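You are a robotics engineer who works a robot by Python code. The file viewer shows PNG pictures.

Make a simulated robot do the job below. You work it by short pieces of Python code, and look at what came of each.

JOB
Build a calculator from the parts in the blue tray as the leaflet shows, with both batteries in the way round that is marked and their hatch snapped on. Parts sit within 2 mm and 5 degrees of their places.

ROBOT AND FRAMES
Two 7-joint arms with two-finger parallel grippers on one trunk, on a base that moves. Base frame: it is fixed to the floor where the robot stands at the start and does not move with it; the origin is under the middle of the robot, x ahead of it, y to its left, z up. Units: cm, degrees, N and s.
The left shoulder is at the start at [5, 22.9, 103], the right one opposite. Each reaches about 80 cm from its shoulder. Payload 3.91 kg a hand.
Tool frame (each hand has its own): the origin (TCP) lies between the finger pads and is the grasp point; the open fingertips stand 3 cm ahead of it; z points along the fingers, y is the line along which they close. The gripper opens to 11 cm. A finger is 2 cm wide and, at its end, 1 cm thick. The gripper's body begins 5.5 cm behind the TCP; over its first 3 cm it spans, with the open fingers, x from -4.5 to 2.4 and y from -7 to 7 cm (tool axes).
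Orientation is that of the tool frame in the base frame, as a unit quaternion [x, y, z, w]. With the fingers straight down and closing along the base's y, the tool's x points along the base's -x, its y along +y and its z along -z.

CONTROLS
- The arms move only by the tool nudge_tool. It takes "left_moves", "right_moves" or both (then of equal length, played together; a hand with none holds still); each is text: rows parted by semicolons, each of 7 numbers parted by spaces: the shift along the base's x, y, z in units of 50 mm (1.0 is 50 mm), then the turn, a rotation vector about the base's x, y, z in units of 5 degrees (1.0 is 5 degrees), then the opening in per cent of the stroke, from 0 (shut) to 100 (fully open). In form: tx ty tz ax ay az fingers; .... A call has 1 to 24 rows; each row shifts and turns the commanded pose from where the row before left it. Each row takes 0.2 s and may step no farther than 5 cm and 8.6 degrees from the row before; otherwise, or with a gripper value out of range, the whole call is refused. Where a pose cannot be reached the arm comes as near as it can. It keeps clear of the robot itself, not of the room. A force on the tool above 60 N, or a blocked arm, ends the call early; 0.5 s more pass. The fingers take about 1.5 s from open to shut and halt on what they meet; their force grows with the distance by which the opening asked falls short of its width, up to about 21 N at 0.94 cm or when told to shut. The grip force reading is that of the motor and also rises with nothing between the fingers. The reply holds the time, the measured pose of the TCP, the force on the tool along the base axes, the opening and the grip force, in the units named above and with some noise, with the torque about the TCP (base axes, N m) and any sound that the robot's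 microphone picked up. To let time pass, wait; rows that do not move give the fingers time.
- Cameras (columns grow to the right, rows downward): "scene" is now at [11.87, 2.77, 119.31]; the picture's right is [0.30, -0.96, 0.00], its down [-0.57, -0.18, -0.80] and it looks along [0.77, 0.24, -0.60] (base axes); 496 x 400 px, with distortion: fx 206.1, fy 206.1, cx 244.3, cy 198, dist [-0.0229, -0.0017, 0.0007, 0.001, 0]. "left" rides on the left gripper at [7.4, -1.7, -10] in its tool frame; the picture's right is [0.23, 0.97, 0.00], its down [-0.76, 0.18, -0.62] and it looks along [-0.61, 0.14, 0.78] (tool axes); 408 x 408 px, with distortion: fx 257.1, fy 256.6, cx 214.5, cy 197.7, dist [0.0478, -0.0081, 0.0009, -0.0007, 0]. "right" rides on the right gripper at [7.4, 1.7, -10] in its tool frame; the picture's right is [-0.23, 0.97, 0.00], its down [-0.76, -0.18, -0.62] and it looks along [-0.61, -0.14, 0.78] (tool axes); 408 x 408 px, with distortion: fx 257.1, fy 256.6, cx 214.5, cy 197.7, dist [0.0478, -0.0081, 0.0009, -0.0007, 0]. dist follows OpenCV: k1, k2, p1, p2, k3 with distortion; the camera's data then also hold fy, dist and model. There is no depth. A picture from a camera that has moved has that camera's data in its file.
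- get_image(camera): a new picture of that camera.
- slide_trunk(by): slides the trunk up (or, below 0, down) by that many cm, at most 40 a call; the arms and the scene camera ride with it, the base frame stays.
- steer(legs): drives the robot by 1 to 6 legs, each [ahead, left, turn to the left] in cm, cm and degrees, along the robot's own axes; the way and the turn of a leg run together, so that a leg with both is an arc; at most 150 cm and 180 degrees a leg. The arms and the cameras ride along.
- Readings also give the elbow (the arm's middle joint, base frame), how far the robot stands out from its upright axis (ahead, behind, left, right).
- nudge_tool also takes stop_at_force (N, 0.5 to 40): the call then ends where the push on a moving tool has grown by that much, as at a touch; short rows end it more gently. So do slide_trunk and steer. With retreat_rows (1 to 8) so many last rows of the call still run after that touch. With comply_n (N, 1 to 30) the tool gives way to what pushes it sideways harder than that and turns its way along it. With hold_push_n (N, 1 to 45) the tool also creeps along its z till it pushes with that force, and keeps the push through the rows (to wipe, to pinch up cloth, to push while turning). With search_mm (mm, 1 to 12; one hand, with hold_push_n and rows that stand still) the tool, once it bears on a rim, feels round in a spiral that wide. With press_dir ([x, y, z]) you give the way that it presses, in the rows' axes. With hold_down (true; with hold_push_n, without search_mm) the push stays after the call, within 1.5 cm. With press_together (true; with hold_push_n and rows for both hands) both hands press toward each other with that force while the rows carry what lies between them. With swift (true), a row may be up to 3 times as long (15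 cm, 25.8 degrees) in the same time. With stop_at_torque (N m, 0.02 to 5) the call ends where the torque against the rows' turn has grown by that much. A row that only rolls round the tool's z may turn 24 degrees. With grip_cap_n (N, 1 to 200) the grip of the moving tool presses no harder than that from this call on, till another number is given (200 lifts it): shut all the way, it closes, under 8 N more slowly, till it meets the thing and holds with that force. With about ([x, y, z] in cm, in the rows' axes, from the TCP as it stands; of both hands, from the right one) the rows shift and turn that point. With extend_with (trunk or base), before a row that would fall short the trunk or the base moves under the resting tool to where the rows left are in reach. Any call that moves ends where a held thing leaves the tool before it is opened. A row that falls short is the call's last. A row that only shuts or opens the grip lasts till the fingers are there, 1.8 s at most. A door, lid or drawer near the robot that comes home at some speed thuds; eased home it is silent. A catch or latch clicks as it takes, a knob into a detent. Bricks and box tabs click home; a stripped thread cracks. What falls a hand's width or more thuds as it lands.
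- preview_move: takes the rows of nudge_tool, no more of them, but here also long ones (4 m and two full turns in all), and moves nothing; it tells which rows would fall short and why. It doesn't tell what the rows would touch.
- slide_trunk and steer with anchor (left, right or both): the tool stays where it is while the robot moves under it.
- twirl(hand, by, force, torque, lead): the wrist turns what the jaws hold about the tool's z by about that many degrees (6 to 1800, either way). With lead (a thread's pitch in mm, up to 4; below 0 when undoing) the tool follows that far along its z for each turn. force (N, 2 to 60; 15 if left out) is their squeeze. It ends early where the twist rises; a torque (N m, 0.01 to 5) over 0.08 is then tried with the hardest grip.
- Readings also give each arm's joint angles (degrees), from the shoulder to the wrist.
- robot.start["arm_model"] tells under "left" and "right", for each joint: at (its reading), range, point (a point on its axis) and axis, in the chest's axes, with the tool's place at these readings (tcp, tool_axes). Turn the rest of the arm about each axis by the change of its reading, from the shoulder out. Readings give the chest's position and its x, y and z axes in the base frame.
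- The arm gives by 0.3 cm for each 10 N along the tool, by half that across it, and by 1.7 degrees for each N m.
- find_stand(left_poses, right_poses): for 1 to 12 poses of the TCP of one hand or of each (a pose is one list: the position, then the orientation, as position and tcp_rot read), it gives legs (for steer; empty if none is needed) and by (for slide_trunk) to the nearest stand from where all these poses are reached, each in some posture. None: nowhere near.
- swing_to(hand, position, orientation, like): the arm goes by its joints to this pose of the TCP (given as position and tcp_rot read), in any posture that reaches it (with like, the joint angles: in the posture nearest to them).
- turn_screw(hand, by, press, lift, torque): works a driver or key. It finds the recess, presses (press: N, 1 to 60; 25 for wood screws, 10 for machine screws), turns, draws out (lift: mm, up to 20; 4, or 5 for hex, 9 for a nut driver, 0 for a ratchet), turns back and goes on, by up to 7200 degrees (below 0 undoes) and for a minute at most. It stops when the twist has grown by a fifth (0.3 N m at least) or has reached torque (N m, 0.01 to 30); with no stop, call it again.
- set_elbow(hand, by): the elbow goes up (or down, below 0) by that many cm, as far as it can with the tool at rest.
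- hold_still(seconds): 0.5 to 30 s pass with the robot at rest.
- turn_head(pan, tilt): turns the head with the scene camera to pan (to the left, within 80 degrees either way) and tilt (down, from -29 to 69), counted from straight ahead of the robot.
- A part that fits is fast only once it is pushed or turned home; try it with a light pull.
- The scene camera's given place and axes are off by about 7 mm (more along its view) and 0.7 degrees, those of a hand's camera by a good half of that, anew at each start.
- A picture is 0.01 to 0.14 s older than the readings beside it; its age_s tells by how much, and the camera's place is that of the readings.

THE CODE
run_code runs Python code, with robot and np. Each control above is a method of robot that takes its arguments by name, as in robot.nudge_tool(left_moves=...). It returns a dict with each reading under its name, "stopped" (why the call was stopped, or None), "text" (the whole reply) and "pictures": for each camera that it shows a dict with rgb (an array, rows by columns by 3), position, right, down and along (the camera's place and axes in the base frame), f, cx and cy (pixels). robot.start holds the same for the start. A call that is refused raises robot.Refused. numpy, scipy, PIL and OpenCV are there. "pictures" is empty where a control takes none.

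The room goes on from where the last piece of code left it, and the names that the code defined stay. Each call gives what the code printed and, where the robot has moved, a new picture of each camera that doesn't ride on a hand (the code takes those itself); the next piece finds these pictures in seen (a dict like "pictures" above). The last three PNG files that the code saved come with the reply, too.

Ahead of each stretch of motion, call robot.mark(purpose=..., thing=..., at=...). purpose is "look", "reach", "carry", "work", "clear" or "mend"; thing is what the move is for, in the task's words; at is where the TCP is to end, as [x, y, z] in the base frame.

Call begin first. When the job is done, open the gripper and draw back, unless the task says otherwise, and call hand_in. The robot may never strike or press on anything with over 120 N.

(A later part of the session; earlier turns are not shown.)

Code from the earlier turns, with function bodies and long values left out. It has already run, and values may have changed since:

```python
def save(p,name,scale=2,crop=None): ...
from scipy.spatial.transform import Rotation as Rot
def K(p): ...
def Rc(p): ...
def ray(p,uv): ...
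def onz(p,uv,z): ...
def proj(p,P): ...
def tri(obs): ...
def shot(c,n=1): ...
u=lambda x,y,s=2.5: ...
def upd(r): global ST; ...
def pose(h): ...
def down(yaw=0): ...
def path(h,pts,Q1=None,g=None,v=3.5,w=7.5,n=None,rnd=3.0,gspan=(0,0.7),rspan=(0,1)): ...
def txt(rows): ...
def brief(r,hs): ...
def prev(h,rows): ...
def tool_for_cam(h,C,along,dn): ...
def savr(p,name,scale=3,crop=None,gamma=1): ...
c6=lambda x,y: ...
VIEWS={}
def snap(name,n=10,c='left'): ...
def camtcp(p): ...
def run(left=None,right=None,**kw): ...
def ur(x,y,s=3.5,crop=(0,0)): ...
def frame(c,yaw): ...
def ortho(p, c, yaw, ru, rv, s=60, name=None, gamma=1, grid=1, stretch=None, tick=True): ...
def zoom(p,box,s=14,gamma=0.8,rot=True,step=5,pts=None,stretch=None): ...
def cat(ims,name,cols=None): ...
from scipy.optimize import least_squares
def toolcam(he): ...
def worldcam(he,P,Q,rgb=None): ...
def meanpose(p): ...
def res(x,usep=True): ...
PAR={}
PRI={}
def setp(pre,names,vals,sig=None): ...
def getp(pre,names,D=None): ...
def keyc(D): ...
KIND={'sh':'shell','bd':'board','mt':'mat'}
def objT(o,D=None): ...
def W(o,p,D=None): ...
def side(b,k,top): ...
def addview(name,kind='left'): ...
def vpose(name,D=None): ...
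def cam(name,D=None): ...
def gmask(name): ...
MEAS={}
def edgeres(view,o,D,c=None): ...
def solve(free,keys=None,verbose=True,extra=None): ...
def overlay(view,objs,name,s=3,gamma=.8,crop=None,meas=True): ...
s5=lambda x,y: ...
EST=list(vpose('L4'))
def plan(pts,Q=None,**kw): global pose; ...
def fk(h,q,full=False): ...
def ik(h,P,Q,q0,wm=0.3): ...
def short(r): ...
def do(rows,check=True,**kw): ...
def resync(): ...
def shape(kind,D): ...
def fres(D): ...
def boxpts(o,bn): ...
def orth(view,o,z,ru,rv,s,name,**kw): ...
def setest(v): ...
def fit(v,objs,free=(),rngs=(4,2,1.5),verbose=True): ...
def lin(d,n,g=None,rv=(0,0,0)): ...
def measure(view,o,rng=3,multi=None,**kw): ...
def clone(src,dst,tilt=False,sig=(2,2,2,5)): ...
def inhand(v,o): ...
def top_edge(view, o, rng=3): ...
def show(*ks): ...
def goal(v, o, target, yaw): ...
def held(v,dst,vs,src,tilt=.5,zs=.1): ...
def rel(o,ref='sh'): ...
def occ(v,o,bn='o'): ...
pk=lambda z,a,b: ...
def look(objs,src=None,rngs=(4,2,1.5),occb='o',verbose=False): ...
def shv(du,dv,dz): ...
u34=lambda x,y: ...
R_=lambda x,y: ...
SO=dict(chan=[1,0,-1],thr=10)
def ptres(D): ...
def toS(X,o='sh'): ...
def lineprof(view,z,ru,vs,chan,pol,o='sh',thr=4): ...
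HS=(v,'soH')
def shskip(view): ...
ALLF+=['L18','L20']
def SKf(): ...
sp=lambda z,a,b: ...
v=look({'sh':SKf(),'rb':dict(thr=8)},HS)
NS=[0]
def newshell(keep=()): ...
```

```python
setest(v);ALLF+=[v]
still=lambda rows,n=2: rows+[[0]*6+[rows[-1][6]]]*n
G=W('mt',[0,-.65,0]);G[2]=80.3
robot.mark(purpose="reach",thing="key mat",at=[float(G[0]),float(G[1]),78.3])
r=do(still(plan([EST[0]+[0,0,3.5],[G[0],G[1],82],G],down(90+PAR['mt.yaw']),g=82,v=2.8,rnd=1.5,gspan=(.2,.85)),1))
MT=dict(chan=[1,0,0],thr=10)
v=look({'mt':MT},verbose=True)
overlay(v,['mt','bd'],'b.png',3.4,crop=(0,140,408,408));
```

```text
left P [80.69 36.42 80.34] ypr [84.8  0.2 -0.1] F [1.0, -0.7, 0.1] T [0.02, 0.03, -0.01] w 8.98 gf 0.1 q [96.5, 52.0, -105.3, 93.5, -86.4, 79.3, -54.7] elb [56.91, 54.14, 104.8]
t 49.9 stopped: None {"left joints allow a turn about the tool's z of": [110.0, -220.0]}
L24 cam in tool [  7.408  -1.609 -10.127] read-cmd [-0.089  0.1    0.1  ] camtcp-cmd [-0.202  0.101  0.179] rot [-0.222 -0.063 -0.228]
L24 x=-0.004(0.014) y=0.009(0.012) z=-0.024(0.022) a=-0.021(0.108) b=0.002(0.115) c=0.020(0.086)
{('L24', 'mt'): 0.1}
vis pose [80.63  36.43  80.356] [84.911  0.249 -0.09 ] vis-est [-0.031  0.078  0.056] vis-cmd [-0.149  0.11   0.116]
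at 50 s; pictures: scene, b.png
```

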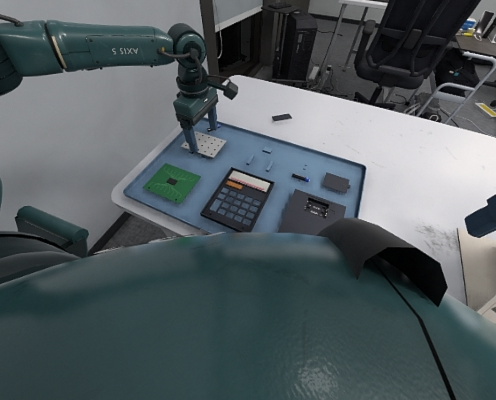

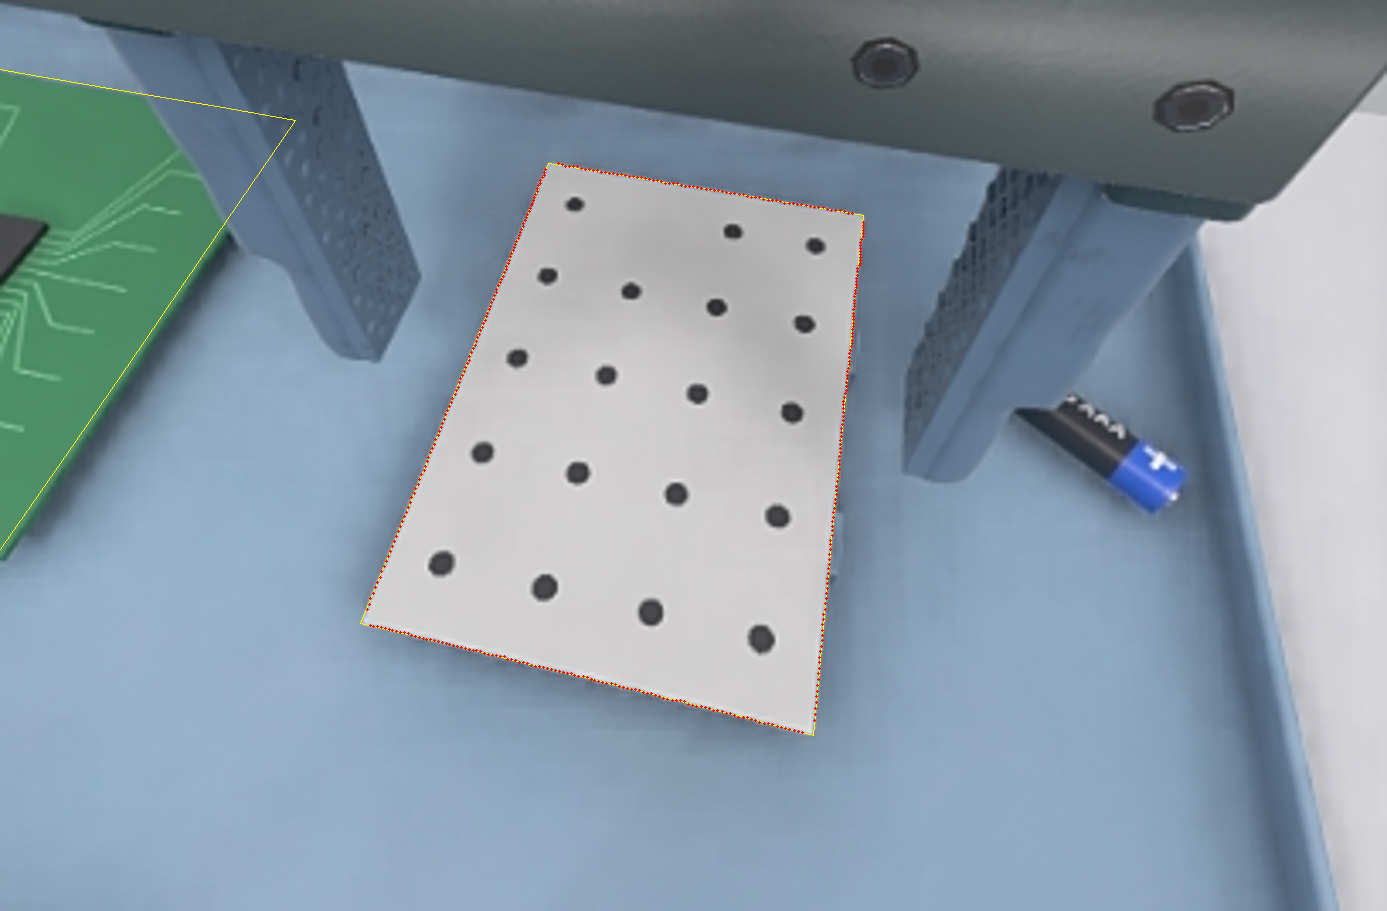

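```python
DOTS={}
def dotpos(D): return np.array([[(i-1.5)*D['M.pu'],(j-2)*D['M.pv'],0.02] for i in range(4) for j in range(5) if not(i==1 and j==4)])
def dots(view,o,rad=6):
    c=cam(view);g=c['rgb'].mean(2);m=gmask(view);out=[]
    for k,q in enumerate(proj(c,W(o,dotpos(PAR)))):
        ok=True
        for it in range(3):
            x,y=int(round(q[0])),int(round(q[1]))
            if min(x,y)<rad or max(x,y)>407-rad or m[y-3:y+4,x-3:x+4].any(): ok=False;break
            a=g[y-rad:y+rad+1,x-rad:x+rad+1];yy,xx=np.mgrid[y-rad:y+rad+1,x-rad:x+rad+1];rr=np.hypot(xx-q[0],yy-q[1])
            hi=np.percentile(a,75);lo=a[rr<3].min();w=np.clip(((hi-a)/(hi-lo+1e-6)-.2)/.6,0,1)*(rr<rad-.8)
            if hi-lo<30 or w.sum()<2: ok=False;break
            q=np.array([(w*xx).sum(),(w*yy).sum()])/w.sum()
        if ok: out.append((k,*q))
    DOTS[(view,o)]=np.array(out)
def dotres(view,o):
    def f(D):
        A=DOTS[(view,o)];return (proj(cam(view,D),W(o,dotpos(D)[A[:,0].astype(int)],D))-A[:,1:])/.2
    return f
dots(v,'mt');dots('L3','mt',4);ALLF.append(v);XR=[ptres,dotres(v,'mt'),dotres('L3','mt')]
BD=dict(chan=[0,-1,1],thr=5);measure(v,'bd',4,**BD)
def BA(): solve(ALLF,[k for k in MEAS if k[0] in ALLF and k[1] in ALLF],extra=XR,verbose=False)
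BA();show('he','mt','bd','sh');print(getp('M','ma mb ba bb pu pv'),np.abs(XR[1](PAR)*.2).mean(),inhand(v,'mt')[0]);setest(v)
cat([zoom(VIEWS[v],(195,335,250,365),16,1,pts=proj(cam(v),boxpts('mt','o')))],'a.png')
```

```text
he {'x': 0.119, 'y': -0.301, 'z': -0.645, 'a': -0.041, 'b': 0.473, 'c': 0.166}
mt {'x': 80.701, 'y': 36.993, 'z': 75.645, 'yaw': -4.892}
bd {'x': 65.764, 'y': 38.264, 'z': 75.292, 'yaw': -4.781}
sh {'x': 65.08, 'y': 21.23, 'z': 74.827, 'yaw': -4.804}
[3.737 5.304 4.54  5.539 1.849 2.069] 0.051601128080547495 [-0.587 -0.03   4.731]
at 50 s; pictures: a.png
```

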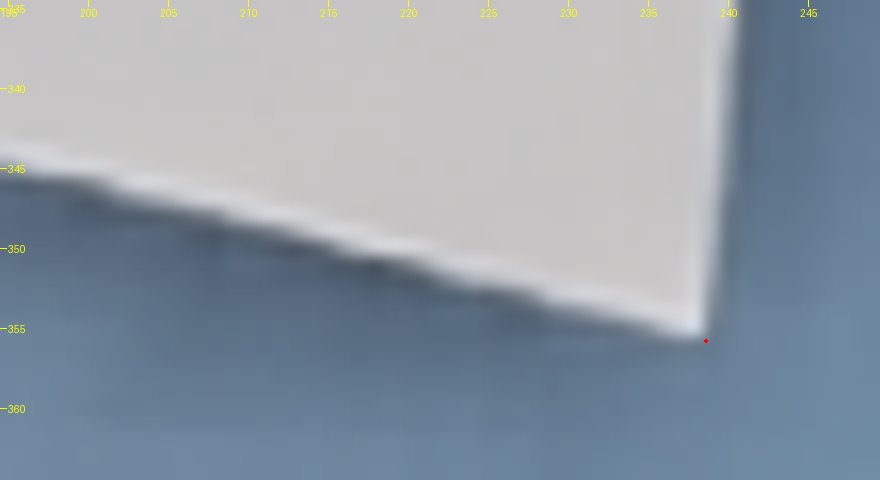

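```python
G=W('mt',[0,-.62,0]);G[2]=PAR['mt.z']+2.70
r=do(still(plan([G],down(90+PAR['mt.yaw']),v=.8),2))
v=look({'mt':MT});dots(v,'mt');solve([v],[(v,'mt')],extra=[dotres(v,'mt')]);setest(v);t=inhand(v,'mt')[0];print(t)
if 2.58<t[2]<2.78 and abs(t[1])<.25:
    r=do(lin([0,0,0],1,g=0),grip_cap_n=8)
    v=look({'bd':BD});clone('mt','mtH',tilt=2)
    for g in(5,2):
        measure(v,'mtH',g,**MT);dots(v,'mtH',7);solve(['mtH'],[(v,'mtH')],extra=[dotres(v,'mtH')],verbose=g<3)
    t,R=inhand(v,'mtH');print(t,(down(90)*R).as_euler('ZYX',degrees=True))
    overlay(v,['mtH','bd'],'b.png',3.4,crop=(0,140,408,408));
```

```text
left P [80.66 36.26 78.19] ypr [85.4 -0.2  0. ] F [-0.1, -0.4, 0.1] T [0.0, -0.03, -0.01] w 8.98 gf 0.1 q [94.2, 51.1, -106.0, 92.8, -88.1, 77.2, -53.7] elb [57.32, 53.92, 103.59]
t 51.2 stopped: None {'left_mean force': [0.22, -0.06, -0.02], 'right_mean force': [0.16, -0.26, 0.23], "left joints allow a turn about the tool's z of": [110.0, -220.0]}
L25 cam in tool [  7.318  -1.586 -10.101] read-cmd [-0.15  -0.004 -0.017] camtcp-cmd [-0.281  0.097  0.045] rot [-0.007 -0.008  0.115]
vis pose [80.652 36.276 78.204] [85.413 -0.187  0.009] vis-est [ 0.004 -0.099 -0.141] vis-cmd [-0.158  0.012 -0.003]
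L25 x=0.061(0.005) y=-0.040(0.006) z=-0.025(0.011) a=-0.008(0.089) b=0.036(0.094) c=-0.036(0.044)
{('L25', 'mt'): 0.14}
[-0.715  0.01   2.553]
at 51 s; pictures: scene
```

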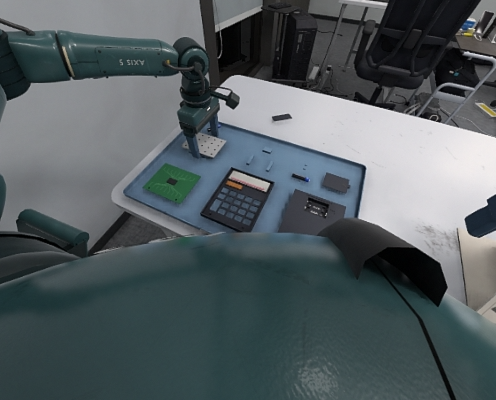

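```python
r=do(lin([0,0.04,.14],1,rv=(0,0,-.25))+lin([0,0,0],1,g=0),grip_cap_n=8)
v=look({'bd':BD});clone('mt','mtH',tilt=2)
for g in(5,2):
    measure(v,'mtH',g,**MT);dots(v,'mtH',7);solve(['mtH'],[(v,'mtH')],extra=[dotres(v,'mtH')],verbose=g<3)
t,R=inhand(v,'mtH');print(t,(down(90)*R).as_euler('ZYX',degrees=True));HS=(v,'mtH')
overlay(v,['mtH','bd'],'b.png',3.4,crop=(0,140,408,408));
```

```text
left P [80.65 36.31 78.37] ypr [85.4 -0.2  0. ] F [-0.7, 0.0, -0.1] T [-0.04, -0.01, -0.02] w 7.46 gf 8.2 q [94.4, 51.1, -105.9, 92.6, -87.9, 77.5, -53.9] elb [57.1, 53.94, 104.03]
t 52.7 stopped: None {"left joints allow a turn about the tool's z of": [110.0, -220.0]}
L26 cam in tool [  7.253  -1.761 -10.161] read-cmd [-0.16   0.006  0.023] camtcp-cmd [-0.086  0.17   0.152] rot [ 0.052 -0.052  0.241]
vis pose [80.731 36.388 78.394] [85.391 -0.223 -0.033] vis-est [0.075 0.078 0.058] vis-cmd [-0.079  0.084  0.047]
mtH x=80.800(0.003) y=37.076(0.007) z=75.632(0.012) yaw=-4.696(0.049) pitch=-0.088(0.156) roll=0.137(0.127)
{('L26', 'mtH'): 0.1}
[-0.68  -0.012  2.765] [-0.087 -0.055 -0.086]
at 53 s; pictures: scene, b.png
```

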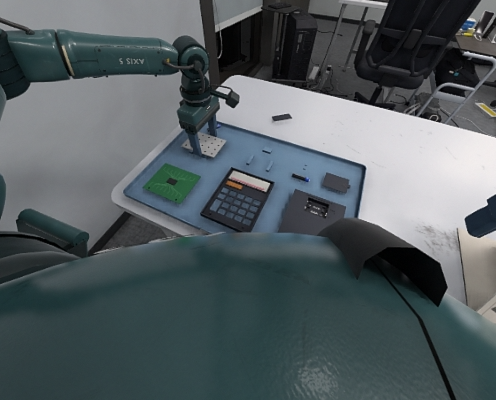

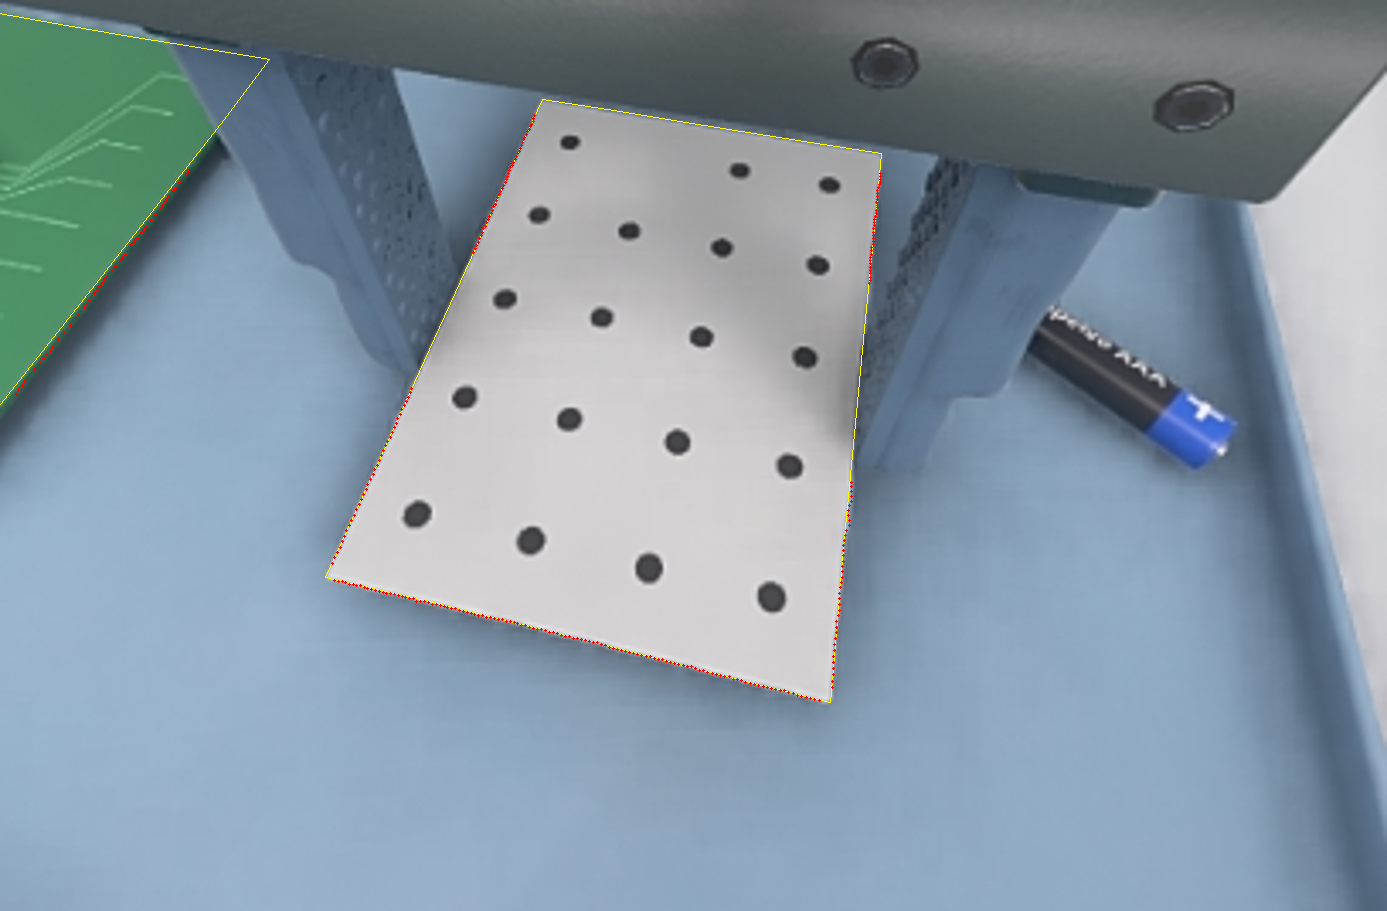

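```python
G,Q=goal(*HS,W('sh',[0,0,1.6]),PAR['sh.yaw']);print(G)
robot.mark(purpose="carry",thing="key mat",at=[float(G[0]),float(G[1]),77.9])
r=do(still(plan([EST[0]+[0,0,2.8],[G[0],G[1],81.2],G],Q,v=2.4,rnd=1.5,rspan=(.15,.9)),2))
OUT=dict(only=['out'])
v=look({'sh':OUT},HS,verbose=True)
def remat(v):
    oc=VIEWS[v]['occ'];VIEWS[v]['occ']=[];PRI['h.z']=(PAR['h.z'],1);PRI['h.pitch']=(0,3);PRI['h.roll']=(0,3)
    for g in(4,2): measure(v,'h',g,**MT);dots(v,'h',7);solve(['h'],[(v,'h')],extra=[dotres(v,'h')],verbose=False)
    VIEWS[v]['occ']=oc;print('measured',*rel('h'),inhand(v,'h')[0])
remat(v)
overlay(v,['sh','h'],'b.png',3.4,crop=(0,140,408,408));
```

```text
[65.014 20.55  79.191]
left P [64.79 20.37 79.05] ypr [85.1  0.1 -0.1] F [-0.7, 0.5, -1.7] T [-0.04, -0.03, -0.02] w 7.46 gf 7.8 q [96.2, 40.0, -106.7, 127.3, -93.9, 77.0, -8.2] elb [61.35, 49.54, 104.78]
t 55.9 stopped: None {'left_mean force': [0.26, -0.21, -0.69], 'right_mean force': [0.27, -0.21, -0.1], "left joints allow a turn about the tool's z of": [160.0, -180.0]}
L27 cam in tool [  7.354  -1.603 -10.048] read-cmd [-0.303 -0.095 -0.094] camtcp-cmd [-0.418 -0.015 -0.074] rot [-0.049 -0.071  0.007]
L27 x=0.058(0.017) y=-0.001(0.011) z=0.014(0.014) a=-0.029(0.106) b=-0.014(0.116) c=0.003(0.067)
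{('L27', 'sh'): 0.1}
vis pose [64.79  20.409 79.073] [85.068  0.036 -0.036] vis-est [-0.224 -0.14  -0.117] vis-cmd [-0.303 -0.056 -0.07 ]
held in shell frame [-0.204 -0.164  1.481] [-0.215 -0.091 -0.122]
measured [-0.205 -0.167  1.485] [-0.208 -0.055 -0.136] [-0.677 -0.012  2.761]
at 56 s; pictures: scene, b.png
```

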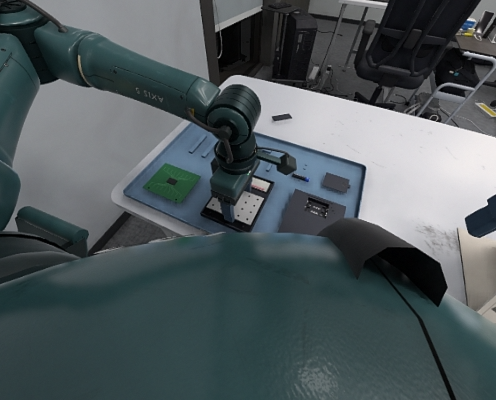

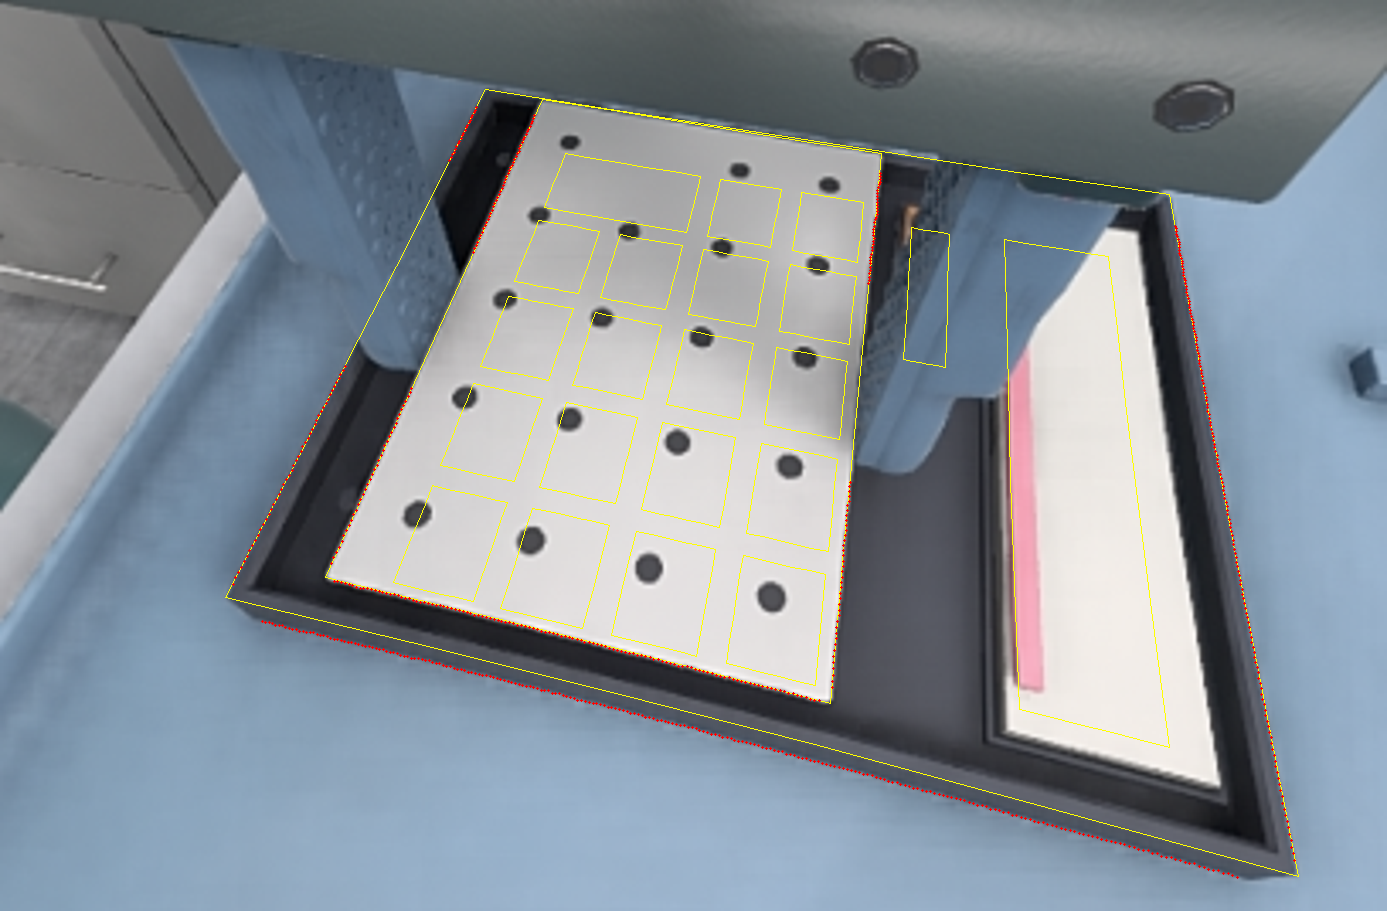

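```python
def trim(target,yaw=0,n=3,level=False,o='h'):
    d,e=rel(o);t,R=objT(o);t0,R0_=objT('sh')
    dR=Rot.from_euler('z',yaw-e[0],degrees=True) if not level else Rot.from_matrix(R0_@Rot.from_euler('z',yaw,degrees=True).as_matrix()@R.T)
    G=W('sh',target)-dR.apply(t-EST[0]);return lin(G-EST[0],n,rv=dR.as_rotvec(degrees=True))
r=do(still(trim([0,0,.85]),2),stop_at_force=3)
v=look({'sh':OUT},HS);remat(v)
```

```text
left P [64.96 20.79 78.53] ypr [85.1  0.1 -0.1] F [1.2, -0.9, 0.0] T [-0.02, -0.01, -0.04] w 7.46 gf 7.8 q [95.6, 40.4, -107.1, 126.7, -94.7, 76.6, -9.0] elb [60.93, 49.61, 104.64]
t 57.1 stopped: None {'left_mean force': [-0.4, 0.09, -0.06], 'right_mean force': [0.32, 0.62, 0.23], "left joints allow a turn about the tool's z of": [160.0, -180.0]}
L28 cam in tool [  7.501  -1.877 -10.047] read-cmd [-0.353  0.176  0.022] camtcp-cmd [-0.205  0.07   0.029] rot [-0.128 -0.162 -0.106]
vis pose [65.051 20.682 78.536] [85.069  0.057 -0.066] vis-est [0.04  0.123 0.098] vis-cmd [-0.262  0.067  0.028]
held in shell frame [0.034 0.128 0.943] [-0.214 -0.121 -0.143]
measured [0.034 0.125 0.947] [-0.209 -0.082 -0.159] [-0.677 -0.012  2.762]
at 57 s; pictures: scene
```

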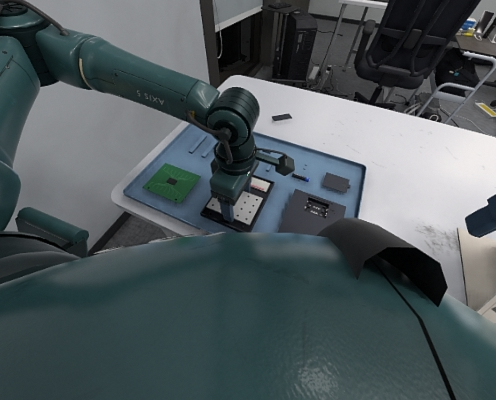

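```python
r=do(still(trim([0,0,.7],n=2),1),stop_at_force=3)
v=look({'sh':OUT},HS);remat(v)
```

```text
left P [65.03 20.55 78.17] ypr [85.4  0.2 -0. ] F [0.1, 0.1, -0.4] T [-0.01, -0.02, -0.01] w 7.46 gf 8.1 q [95.2, 40.2, -107.3, 126.7, -95.2, 76.4, -8.3] elb [60.93, 49.91, 104.39]
t 58.1 stopped: None {"left joints allow a turn about the tool's z of": [160.0, -180.0]}
L29 cam in tool [  7.327  -1.684 -10.199] read-cmd [-0.241  0.058 -0.092] camtcp-cmd [-0.28   0.174  0.092] rot [-0.019 -0.064  0.064]
vis pose [65.016 20.608 78.261] [85.502  0.05   0.022] vis-est [ 0.007  0.049 -0.028] vis-cmd [-0.255  0.116 -0.001]
held in shell frame [-0.004  0.052  0.669] [ 0.219 -0.033 -0.136]
measured [-0.004  0.051  0.67 ] [ 0.225  0.007 -0.155] [-0.678 -0.012  2.764]
at 58 s; pictures: scene
```

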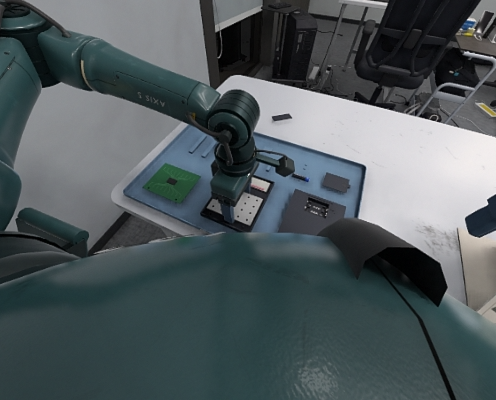

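```python
r=do(still(lin(shv(0,-.045,-.05),1)+lin([0,0,-.3],4),1),stop_at_force=2)
v=look({'sh':OUT},HS);remat(v)
overlay(v,['h'],'b.png',3.4,crop=(0,140,408,408));
```

```text
left P [65.04 20.41 77.98] ypr [85.4  0.2 -0. ] F [0.5, 0.1, -0.1] T [0.03, 0.01, 0.01] w 7.46 gf 7.9 q [95.0, 39.8, -107.4, 126.3, -95.4, 76.3, -8.2] elb [61.01, 49.5, 104.4]
t 59.6 stopped: stopped in row 5 (left hand): the force on the tool changed by as much as was asked; the commanded pose now lies on the row's line, as far along as the tool got {"left joints allow a turn about the tool's z of": [160.0, -180.0], 'stopped in row 5 (left hand)': "the force on the tool changed by as much as was asked; the commanded pose now lies on the row's line, as far along as the tool got"}
L30 cam in tool [  7.319  -1.654 -10.119] read-cmd [0. 0. 0.] camtcp-cmd [-0.061  0.109  0.089] rot [ 0.157 -0.004  0.173]
vis pose [65.077 20.487 78.075] [85.461  0.081 -0.024] vis-est [0.037 0.077 0.095] vis-cmd [0.037 0.077 0.095]
held in shell frame [ 0.07  -0.065  0.482] [ 0.179 -0.079 -0.167]
measured [ 0.07  -0.065  0.489] [ 0.182  0.012 -0.023] [-0.679 -0.012  2.759]
at 60 s; pictures: scene, b.png
```

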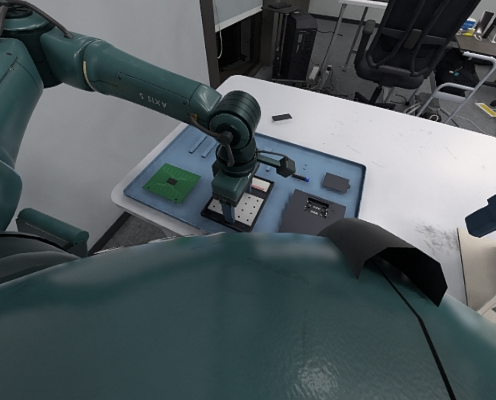

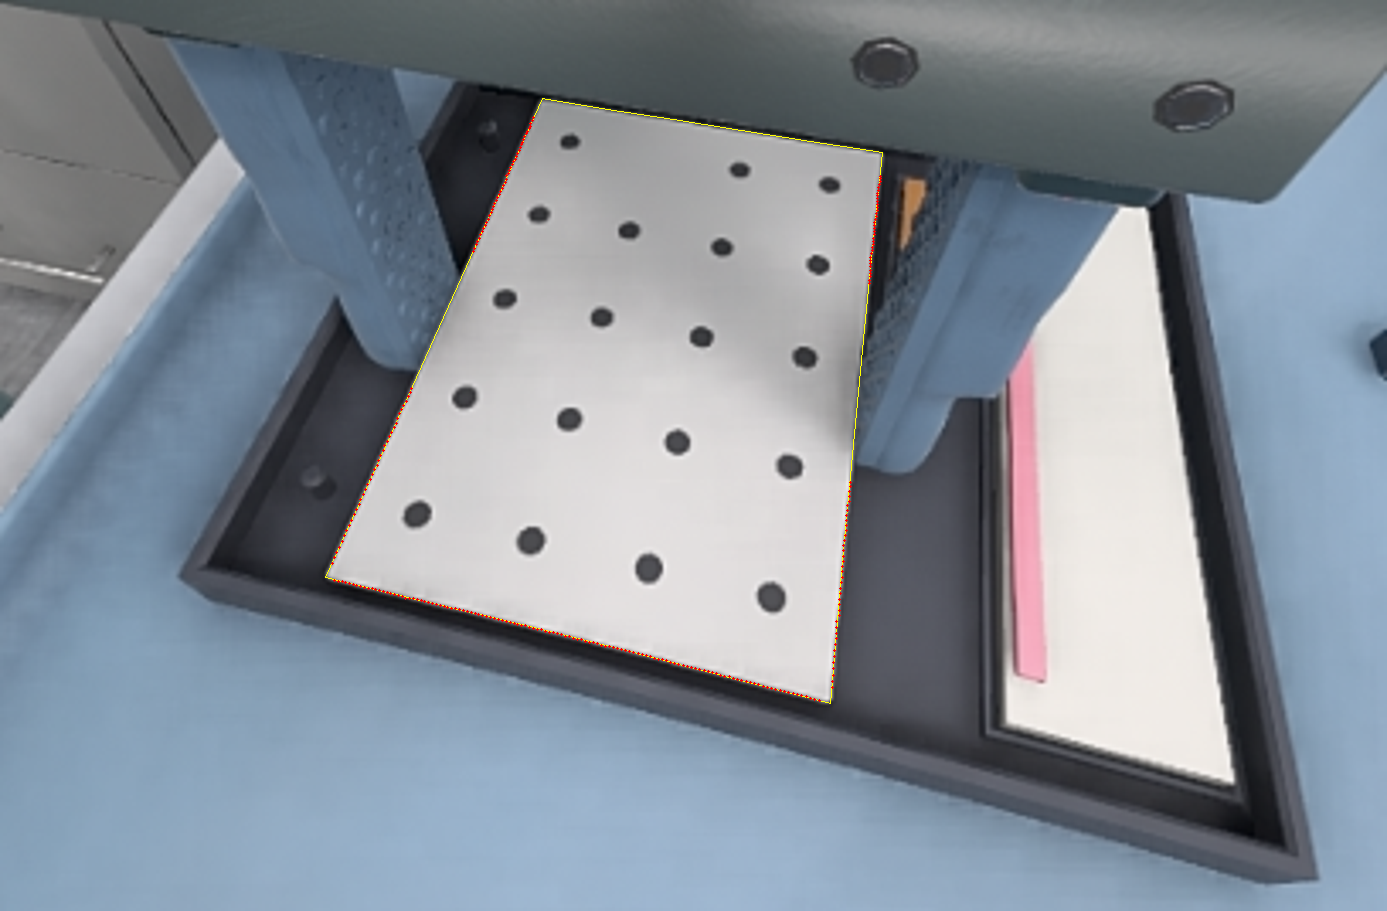

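```python
r=do(still(lin([0,0,.06],1)+lin(shv(-.04,.04,0),1),1))
v=look({'sh':OUT},HS);remat(v)
```

```text
left P [65.03 20.41 78.11] ypr [85.4  0.2 -0.1] F [0.1, 0.0, -0.1] T [0.04, -0.03, 0.01] w 7.46 gf 6.9 q [95.1, 40.0, -107.3, 126.5, -95.3, 76.3, -8.2] elb [61.38, 49.49, 104.78]
t 60.5 stopped: None {"left joints allow a turn about the tool's z of": [160.0, -180.0]}
L31 cam in tool [  7.301  -1.686 -10.107] read-cmd [ 0.027 -0.043  0.07 ] camtcp-cmd [-0.017  0.113  0.173] rot [0.257 0.011 0.171]
vis pose [65.046 20.58  78.162] [85.474  0.07  -0.039] vis-est [0.005 0.049 0.027] vis-cmd [0.043 0.126 0.122]
held in shell frame [0.032 0.025 0.57 ] [ 0.191 -0.094 -0.156]
measured [0.032 0.024 0.577] [ 0.191 -0.011 -0.01 ] [-0.679 -0.012  2.758]
at 61 s; pictures: scene
```

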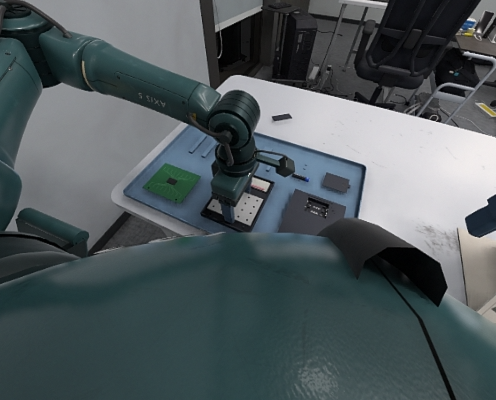

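```python
r=do(still(lin(shv(-.035,0,-.04),1)+lin([0,0,-.24],4),1),stop_at_force=2)
v=look({'sh':OUT},HS);remat(v)
```

```text
left P [65.05 20.54 77.78] ypr [85.4  0.2 -0. ] F [-0.1, 0.2, -0.6] T [-0.03, 0.03, 0.01] w 7.46 gf 7.4 q [94.7, 40.0, -107.5, 126.4, -95.8, 76.1, -8.2] elb [61.22, 49.51, 104.08]
t 62.3 stopped: stopped in row 6 (left hand): the force on the tool changed by as much as was asked; the commanded pose now lies on the row's line, as far along as the tool got {"left joints allow a turn about the tool's z of": [160.0, -180.0], 'stopped in row 6 (left hand)': "the force on the tool changed by as much as was asked; the commanded pose now lies on the row's line, as far along as the tool got"}
L32 cam in tool [  7.437  -1.683 -10.109] read-cmd [0. 0. 0.] camtcp-cmd [-0.019 -0.008  0.079] rot [ 0.175 -0.128  0.171]
vis pose [65.026 20.572 77.848] [85.42   0.068 -0.052] vis-est [-0.024  0.032  0.068] vis-cmd [-0.024  0.032  0.068]
held in shell frame [0.014 0.016 0.255] [ 0.137 -0.108 -0.154]
measured [0.014 0.017 0.259] [ 0.137 -0.013 -0.068] [-0.681 -0.012  2.761]
at 62 s; pictures: scene
```

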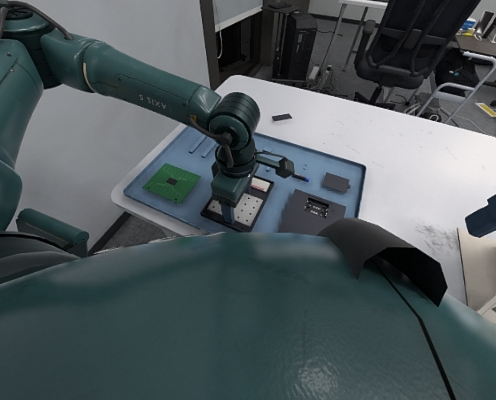

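```python
robot.mark(purpose="clear",thing="key mat",at=[float(EST[0][0]),float(EST[0][1]),80.5])
r=do(lin([0,0,.05],1)+lin([0,0,0],1)+lin([0,0,0],2,g=73)+lin([0,0,.5],1,g=73)+lin([0,0,2.2],2,g=73))
v=look({'sh':OUT})
KIND['mtI']='mat';setp('mtI','x y z yaw pitch roll',list(W('sh',[0,0,.15]))+[PAR['sh.yaw'],0,0],[1,1,1,5,3,3])
for g in(4,2): measure(v,'mtI',g,**MT);dots(v,'mtI',6);solve(['mtI'],[(v,'mtI')],extra=[dotres(v,'mtI')],verbose=g<3)
print(rel('mtI'))
overlay(v,['mtI','soI','dpI'],'b.png',3.4,crop=(0,140,408,408));
```

```text
left P [64.94 20.71 80.58] ypr [85.4  0.2 -0.1] F [0.0, 0.3, 0.8] T [-0.02, -0.01, 0.02] w 8.06 gf 0.1 q [97.5, 40.9, -104.8, 127.4, -91.6, 78.6, -8.7] elb [60.93, 50.06, 105.51]
t 64.3 stopped: None {"left joints allow a turn about the tool's z of": [160.0, -180.0]}
L33 cam in tool [  7.522  -1.804 -10.046] read-cmd [-0.11  0.17  0.05] camtcp-cmd [-0.046  0.068  0.071] rot [ 0.094 -0.037  0.173]
vis pose [64.988 20.63  80.559] [85.43   0.129 -0.057] vis-est [-0.038  0.058 -0.039] vis-cmd [-0.062  0.09   0.029]
mtI x=65.093(0.003) y=21.248(0.007) z=75.002(0.017) yaw=-4.649(0.056) pitch=-0.038(0.197) roll=-0.212(0.153)
{('L33', 'mtI'): 0.1}
(array([0.011, 0.019, 0.175]), array([ 0.155, -0.038, -0.212]))
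at 64 s; pictures: scene, b.png
```

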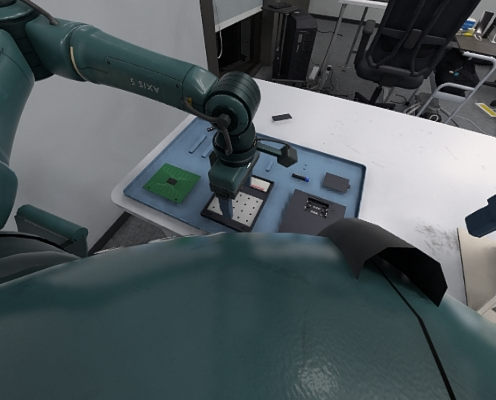

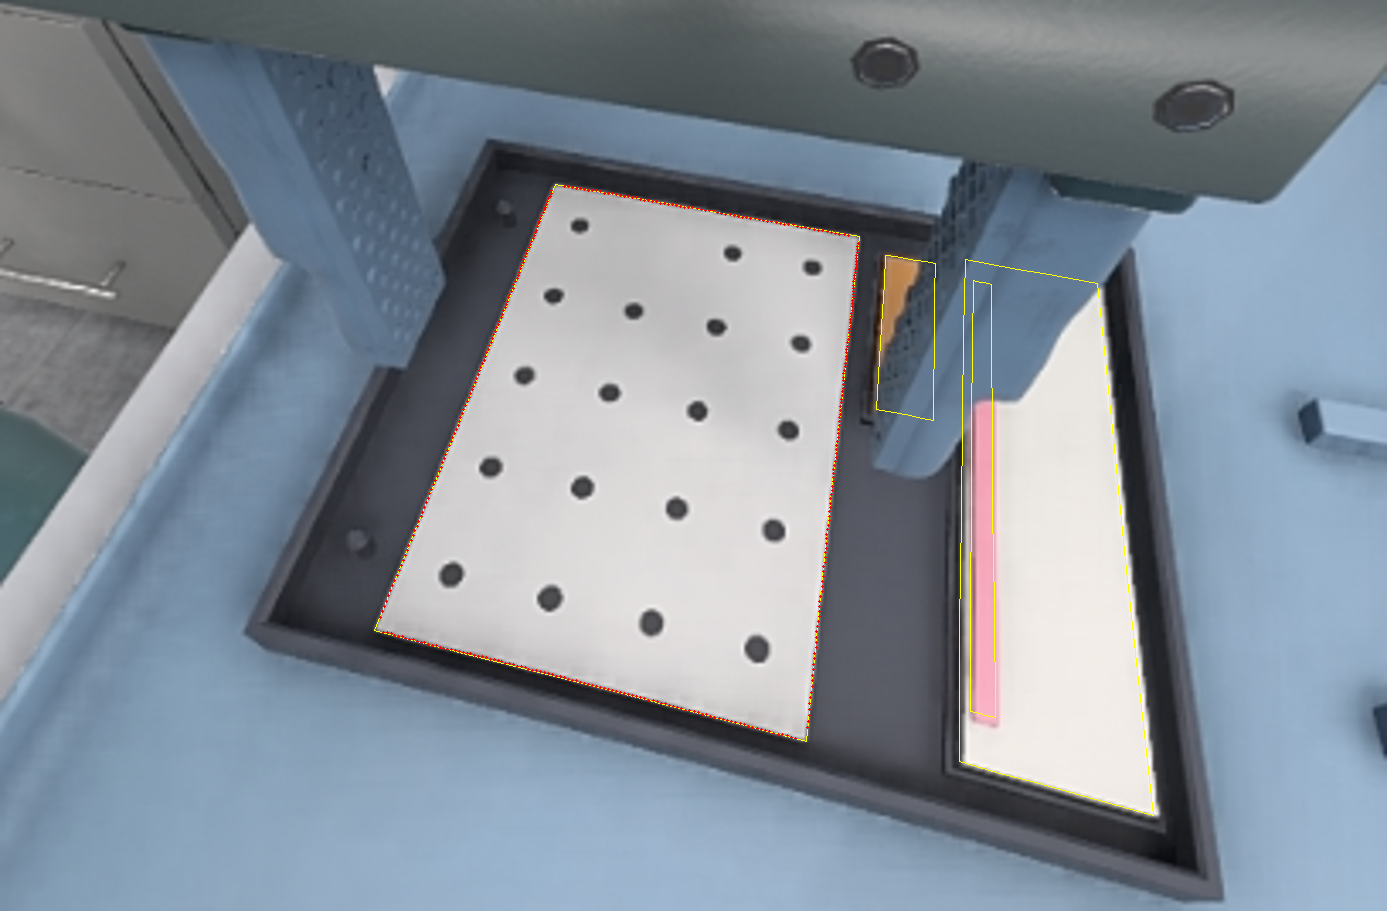

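```python
for vv,oo in(('L23','sh'),('L32','sh'),('L33','sh')):
    oc=VIEWS[vv].get('occ',[]);VIEWS[vv]['occ']=[]
    print(vv,toS(cam(vv)['position']),lineprof(vv,.25,(4.0,4.7),np.arange(1,4.7,.05),[1,0,0],1))
X=toS(onz(cam('L33'),[u34(357,539),u34(503,207)],PAR['sh.z']+.7));print(X)
def circ(o,c,r,z): a=np.linspace(0,2*np.pi,9)[:-1];return W(o,np.c_[c[0]+r*np.cos(a),c[1]+r*np.sin(a),0*a+z])
ims=[]
for sg in(-1,1):
  for vv,oo in(('L33','sh'),('L32','sh'),('L4','sh0') if sg<0 else ('L23','sh'),('L6','sh0') if sg<0 else ('L12','sh0')):
    q=(407-proj(cam(vv),W(oo,[-4.5,sg*4,.4]))[0]).round().astype(int)
    ims.append(zoom(VIEWS[vv],(q[0]-12,q[1]-12,q[0]+12,q[1]+12),15,1,stretch=(10,130)))
cat(ims,'a.png',4)
```

```text
L23 [ 6.699 -4.683 14.301] v 1.0..4.7 slope -0.510 deg u0 4.389 sd 0.006
L32 [ 2.022 -8.159 13.726] None
L33 [ 1.98  -8.092 16.445] v 3.7..4.7 slope -0.885 deg u0 4.434 sd 0.008
[[-4.469 -4.041  0.7  ]
 [-4.509  3.892  0.7  ]]
at 64 s; pictures: a.png
```

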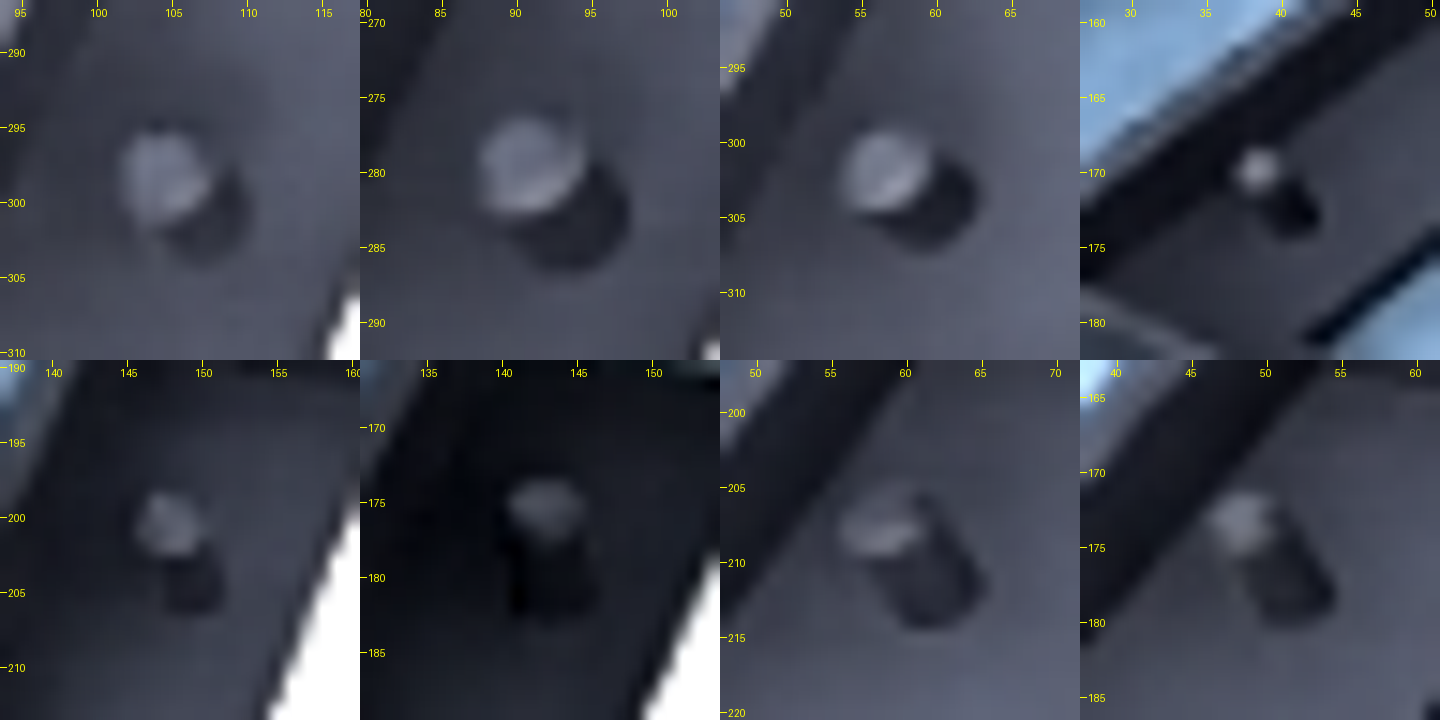

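```python
PO=[('L33','sh',-1,104.6,298.2),('L33','sh',1,147.8,200.4),('L32','sh',-1,91.0,279.5),('L32','sh',1,142.9,175.2),('L4','sh0',-1,56.6,301.8),('L6','sh0',-1,38.4,169.7),('L23','sh',1,58.3,207.4),('L12','sh0',1,48.2,173.1)]
f=lambda x:np.concatenate([proj(cam(a),W(o,[x[0],x[3]+s*x[1],x[2]]))[0]-R_(px,py) for a,o,s,px,py in PO])
s=least_squares(f,[-4.5,4,.6,0]);print(s.x,s.fun);POST=s.x
setest(v)
G=W('bd',[0,0,0]);G[2]=80.2
robot.mark(purpose="reach",thing="circuit board",at=[float(G[0]),float(G[1]),78.1])
r=do(still(plan([(EST[0]+G)/2+[0,0,.8],G],down(90+PAR['bd.yaw']),g=95,v=2.8,rnd=5),1))
v=look({'bd':BD},verbose=True)
overlay(v,['bd'],'b.png',3.4,crop=(0,140,408,408));
```

```text
[-4.465  3.98   0.681 -0.05 ] [-0.263  0.077 -0.502 -0.02   0.281  0.176  0.189 -0.347  0.198 -0.081  0.117 -0.043 -0.084  0.239  0.016 -0.102]
left P [65.93 38.27 80.24] ypr [85.3 -0.1  0.2] F [-0.4, 0.2, -0.5] T [0.0, 0.01, 0.0] w 10.47 gf 0.0 q [100.4, 74.8, -108.7, 127.2, -93.0, 81.6, -42.7] elb [45.93, 60.39, 103.7]
t 66.4 stopped: None {"left joints allow a turn about the tool's z of": [130.0, -210.0]}
L34 cam in tool [  7.317  -1.602 -10.126] read-cmd [0.104 0.097 0.069] camtcp-cmd [0.007 0.179 0.14 ] rot [0.096 0.094 0.305]
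L34 x=0.066(0.014) y=-0.075(0.011) z=0.022(0.019) a=0.008(0.106) b=-0.029(0.113) c=0.025(0.078)
{('L34', 'bd'): 0.1}
vis pose [65.948 38.237 80.298] [85.412 -0.073  0.17 ] vis-est [ 0.183 -0.027  0.098] vis-cmd [0.121 0.063 0.126]
at 66 s; pictures: scene, b.png
```

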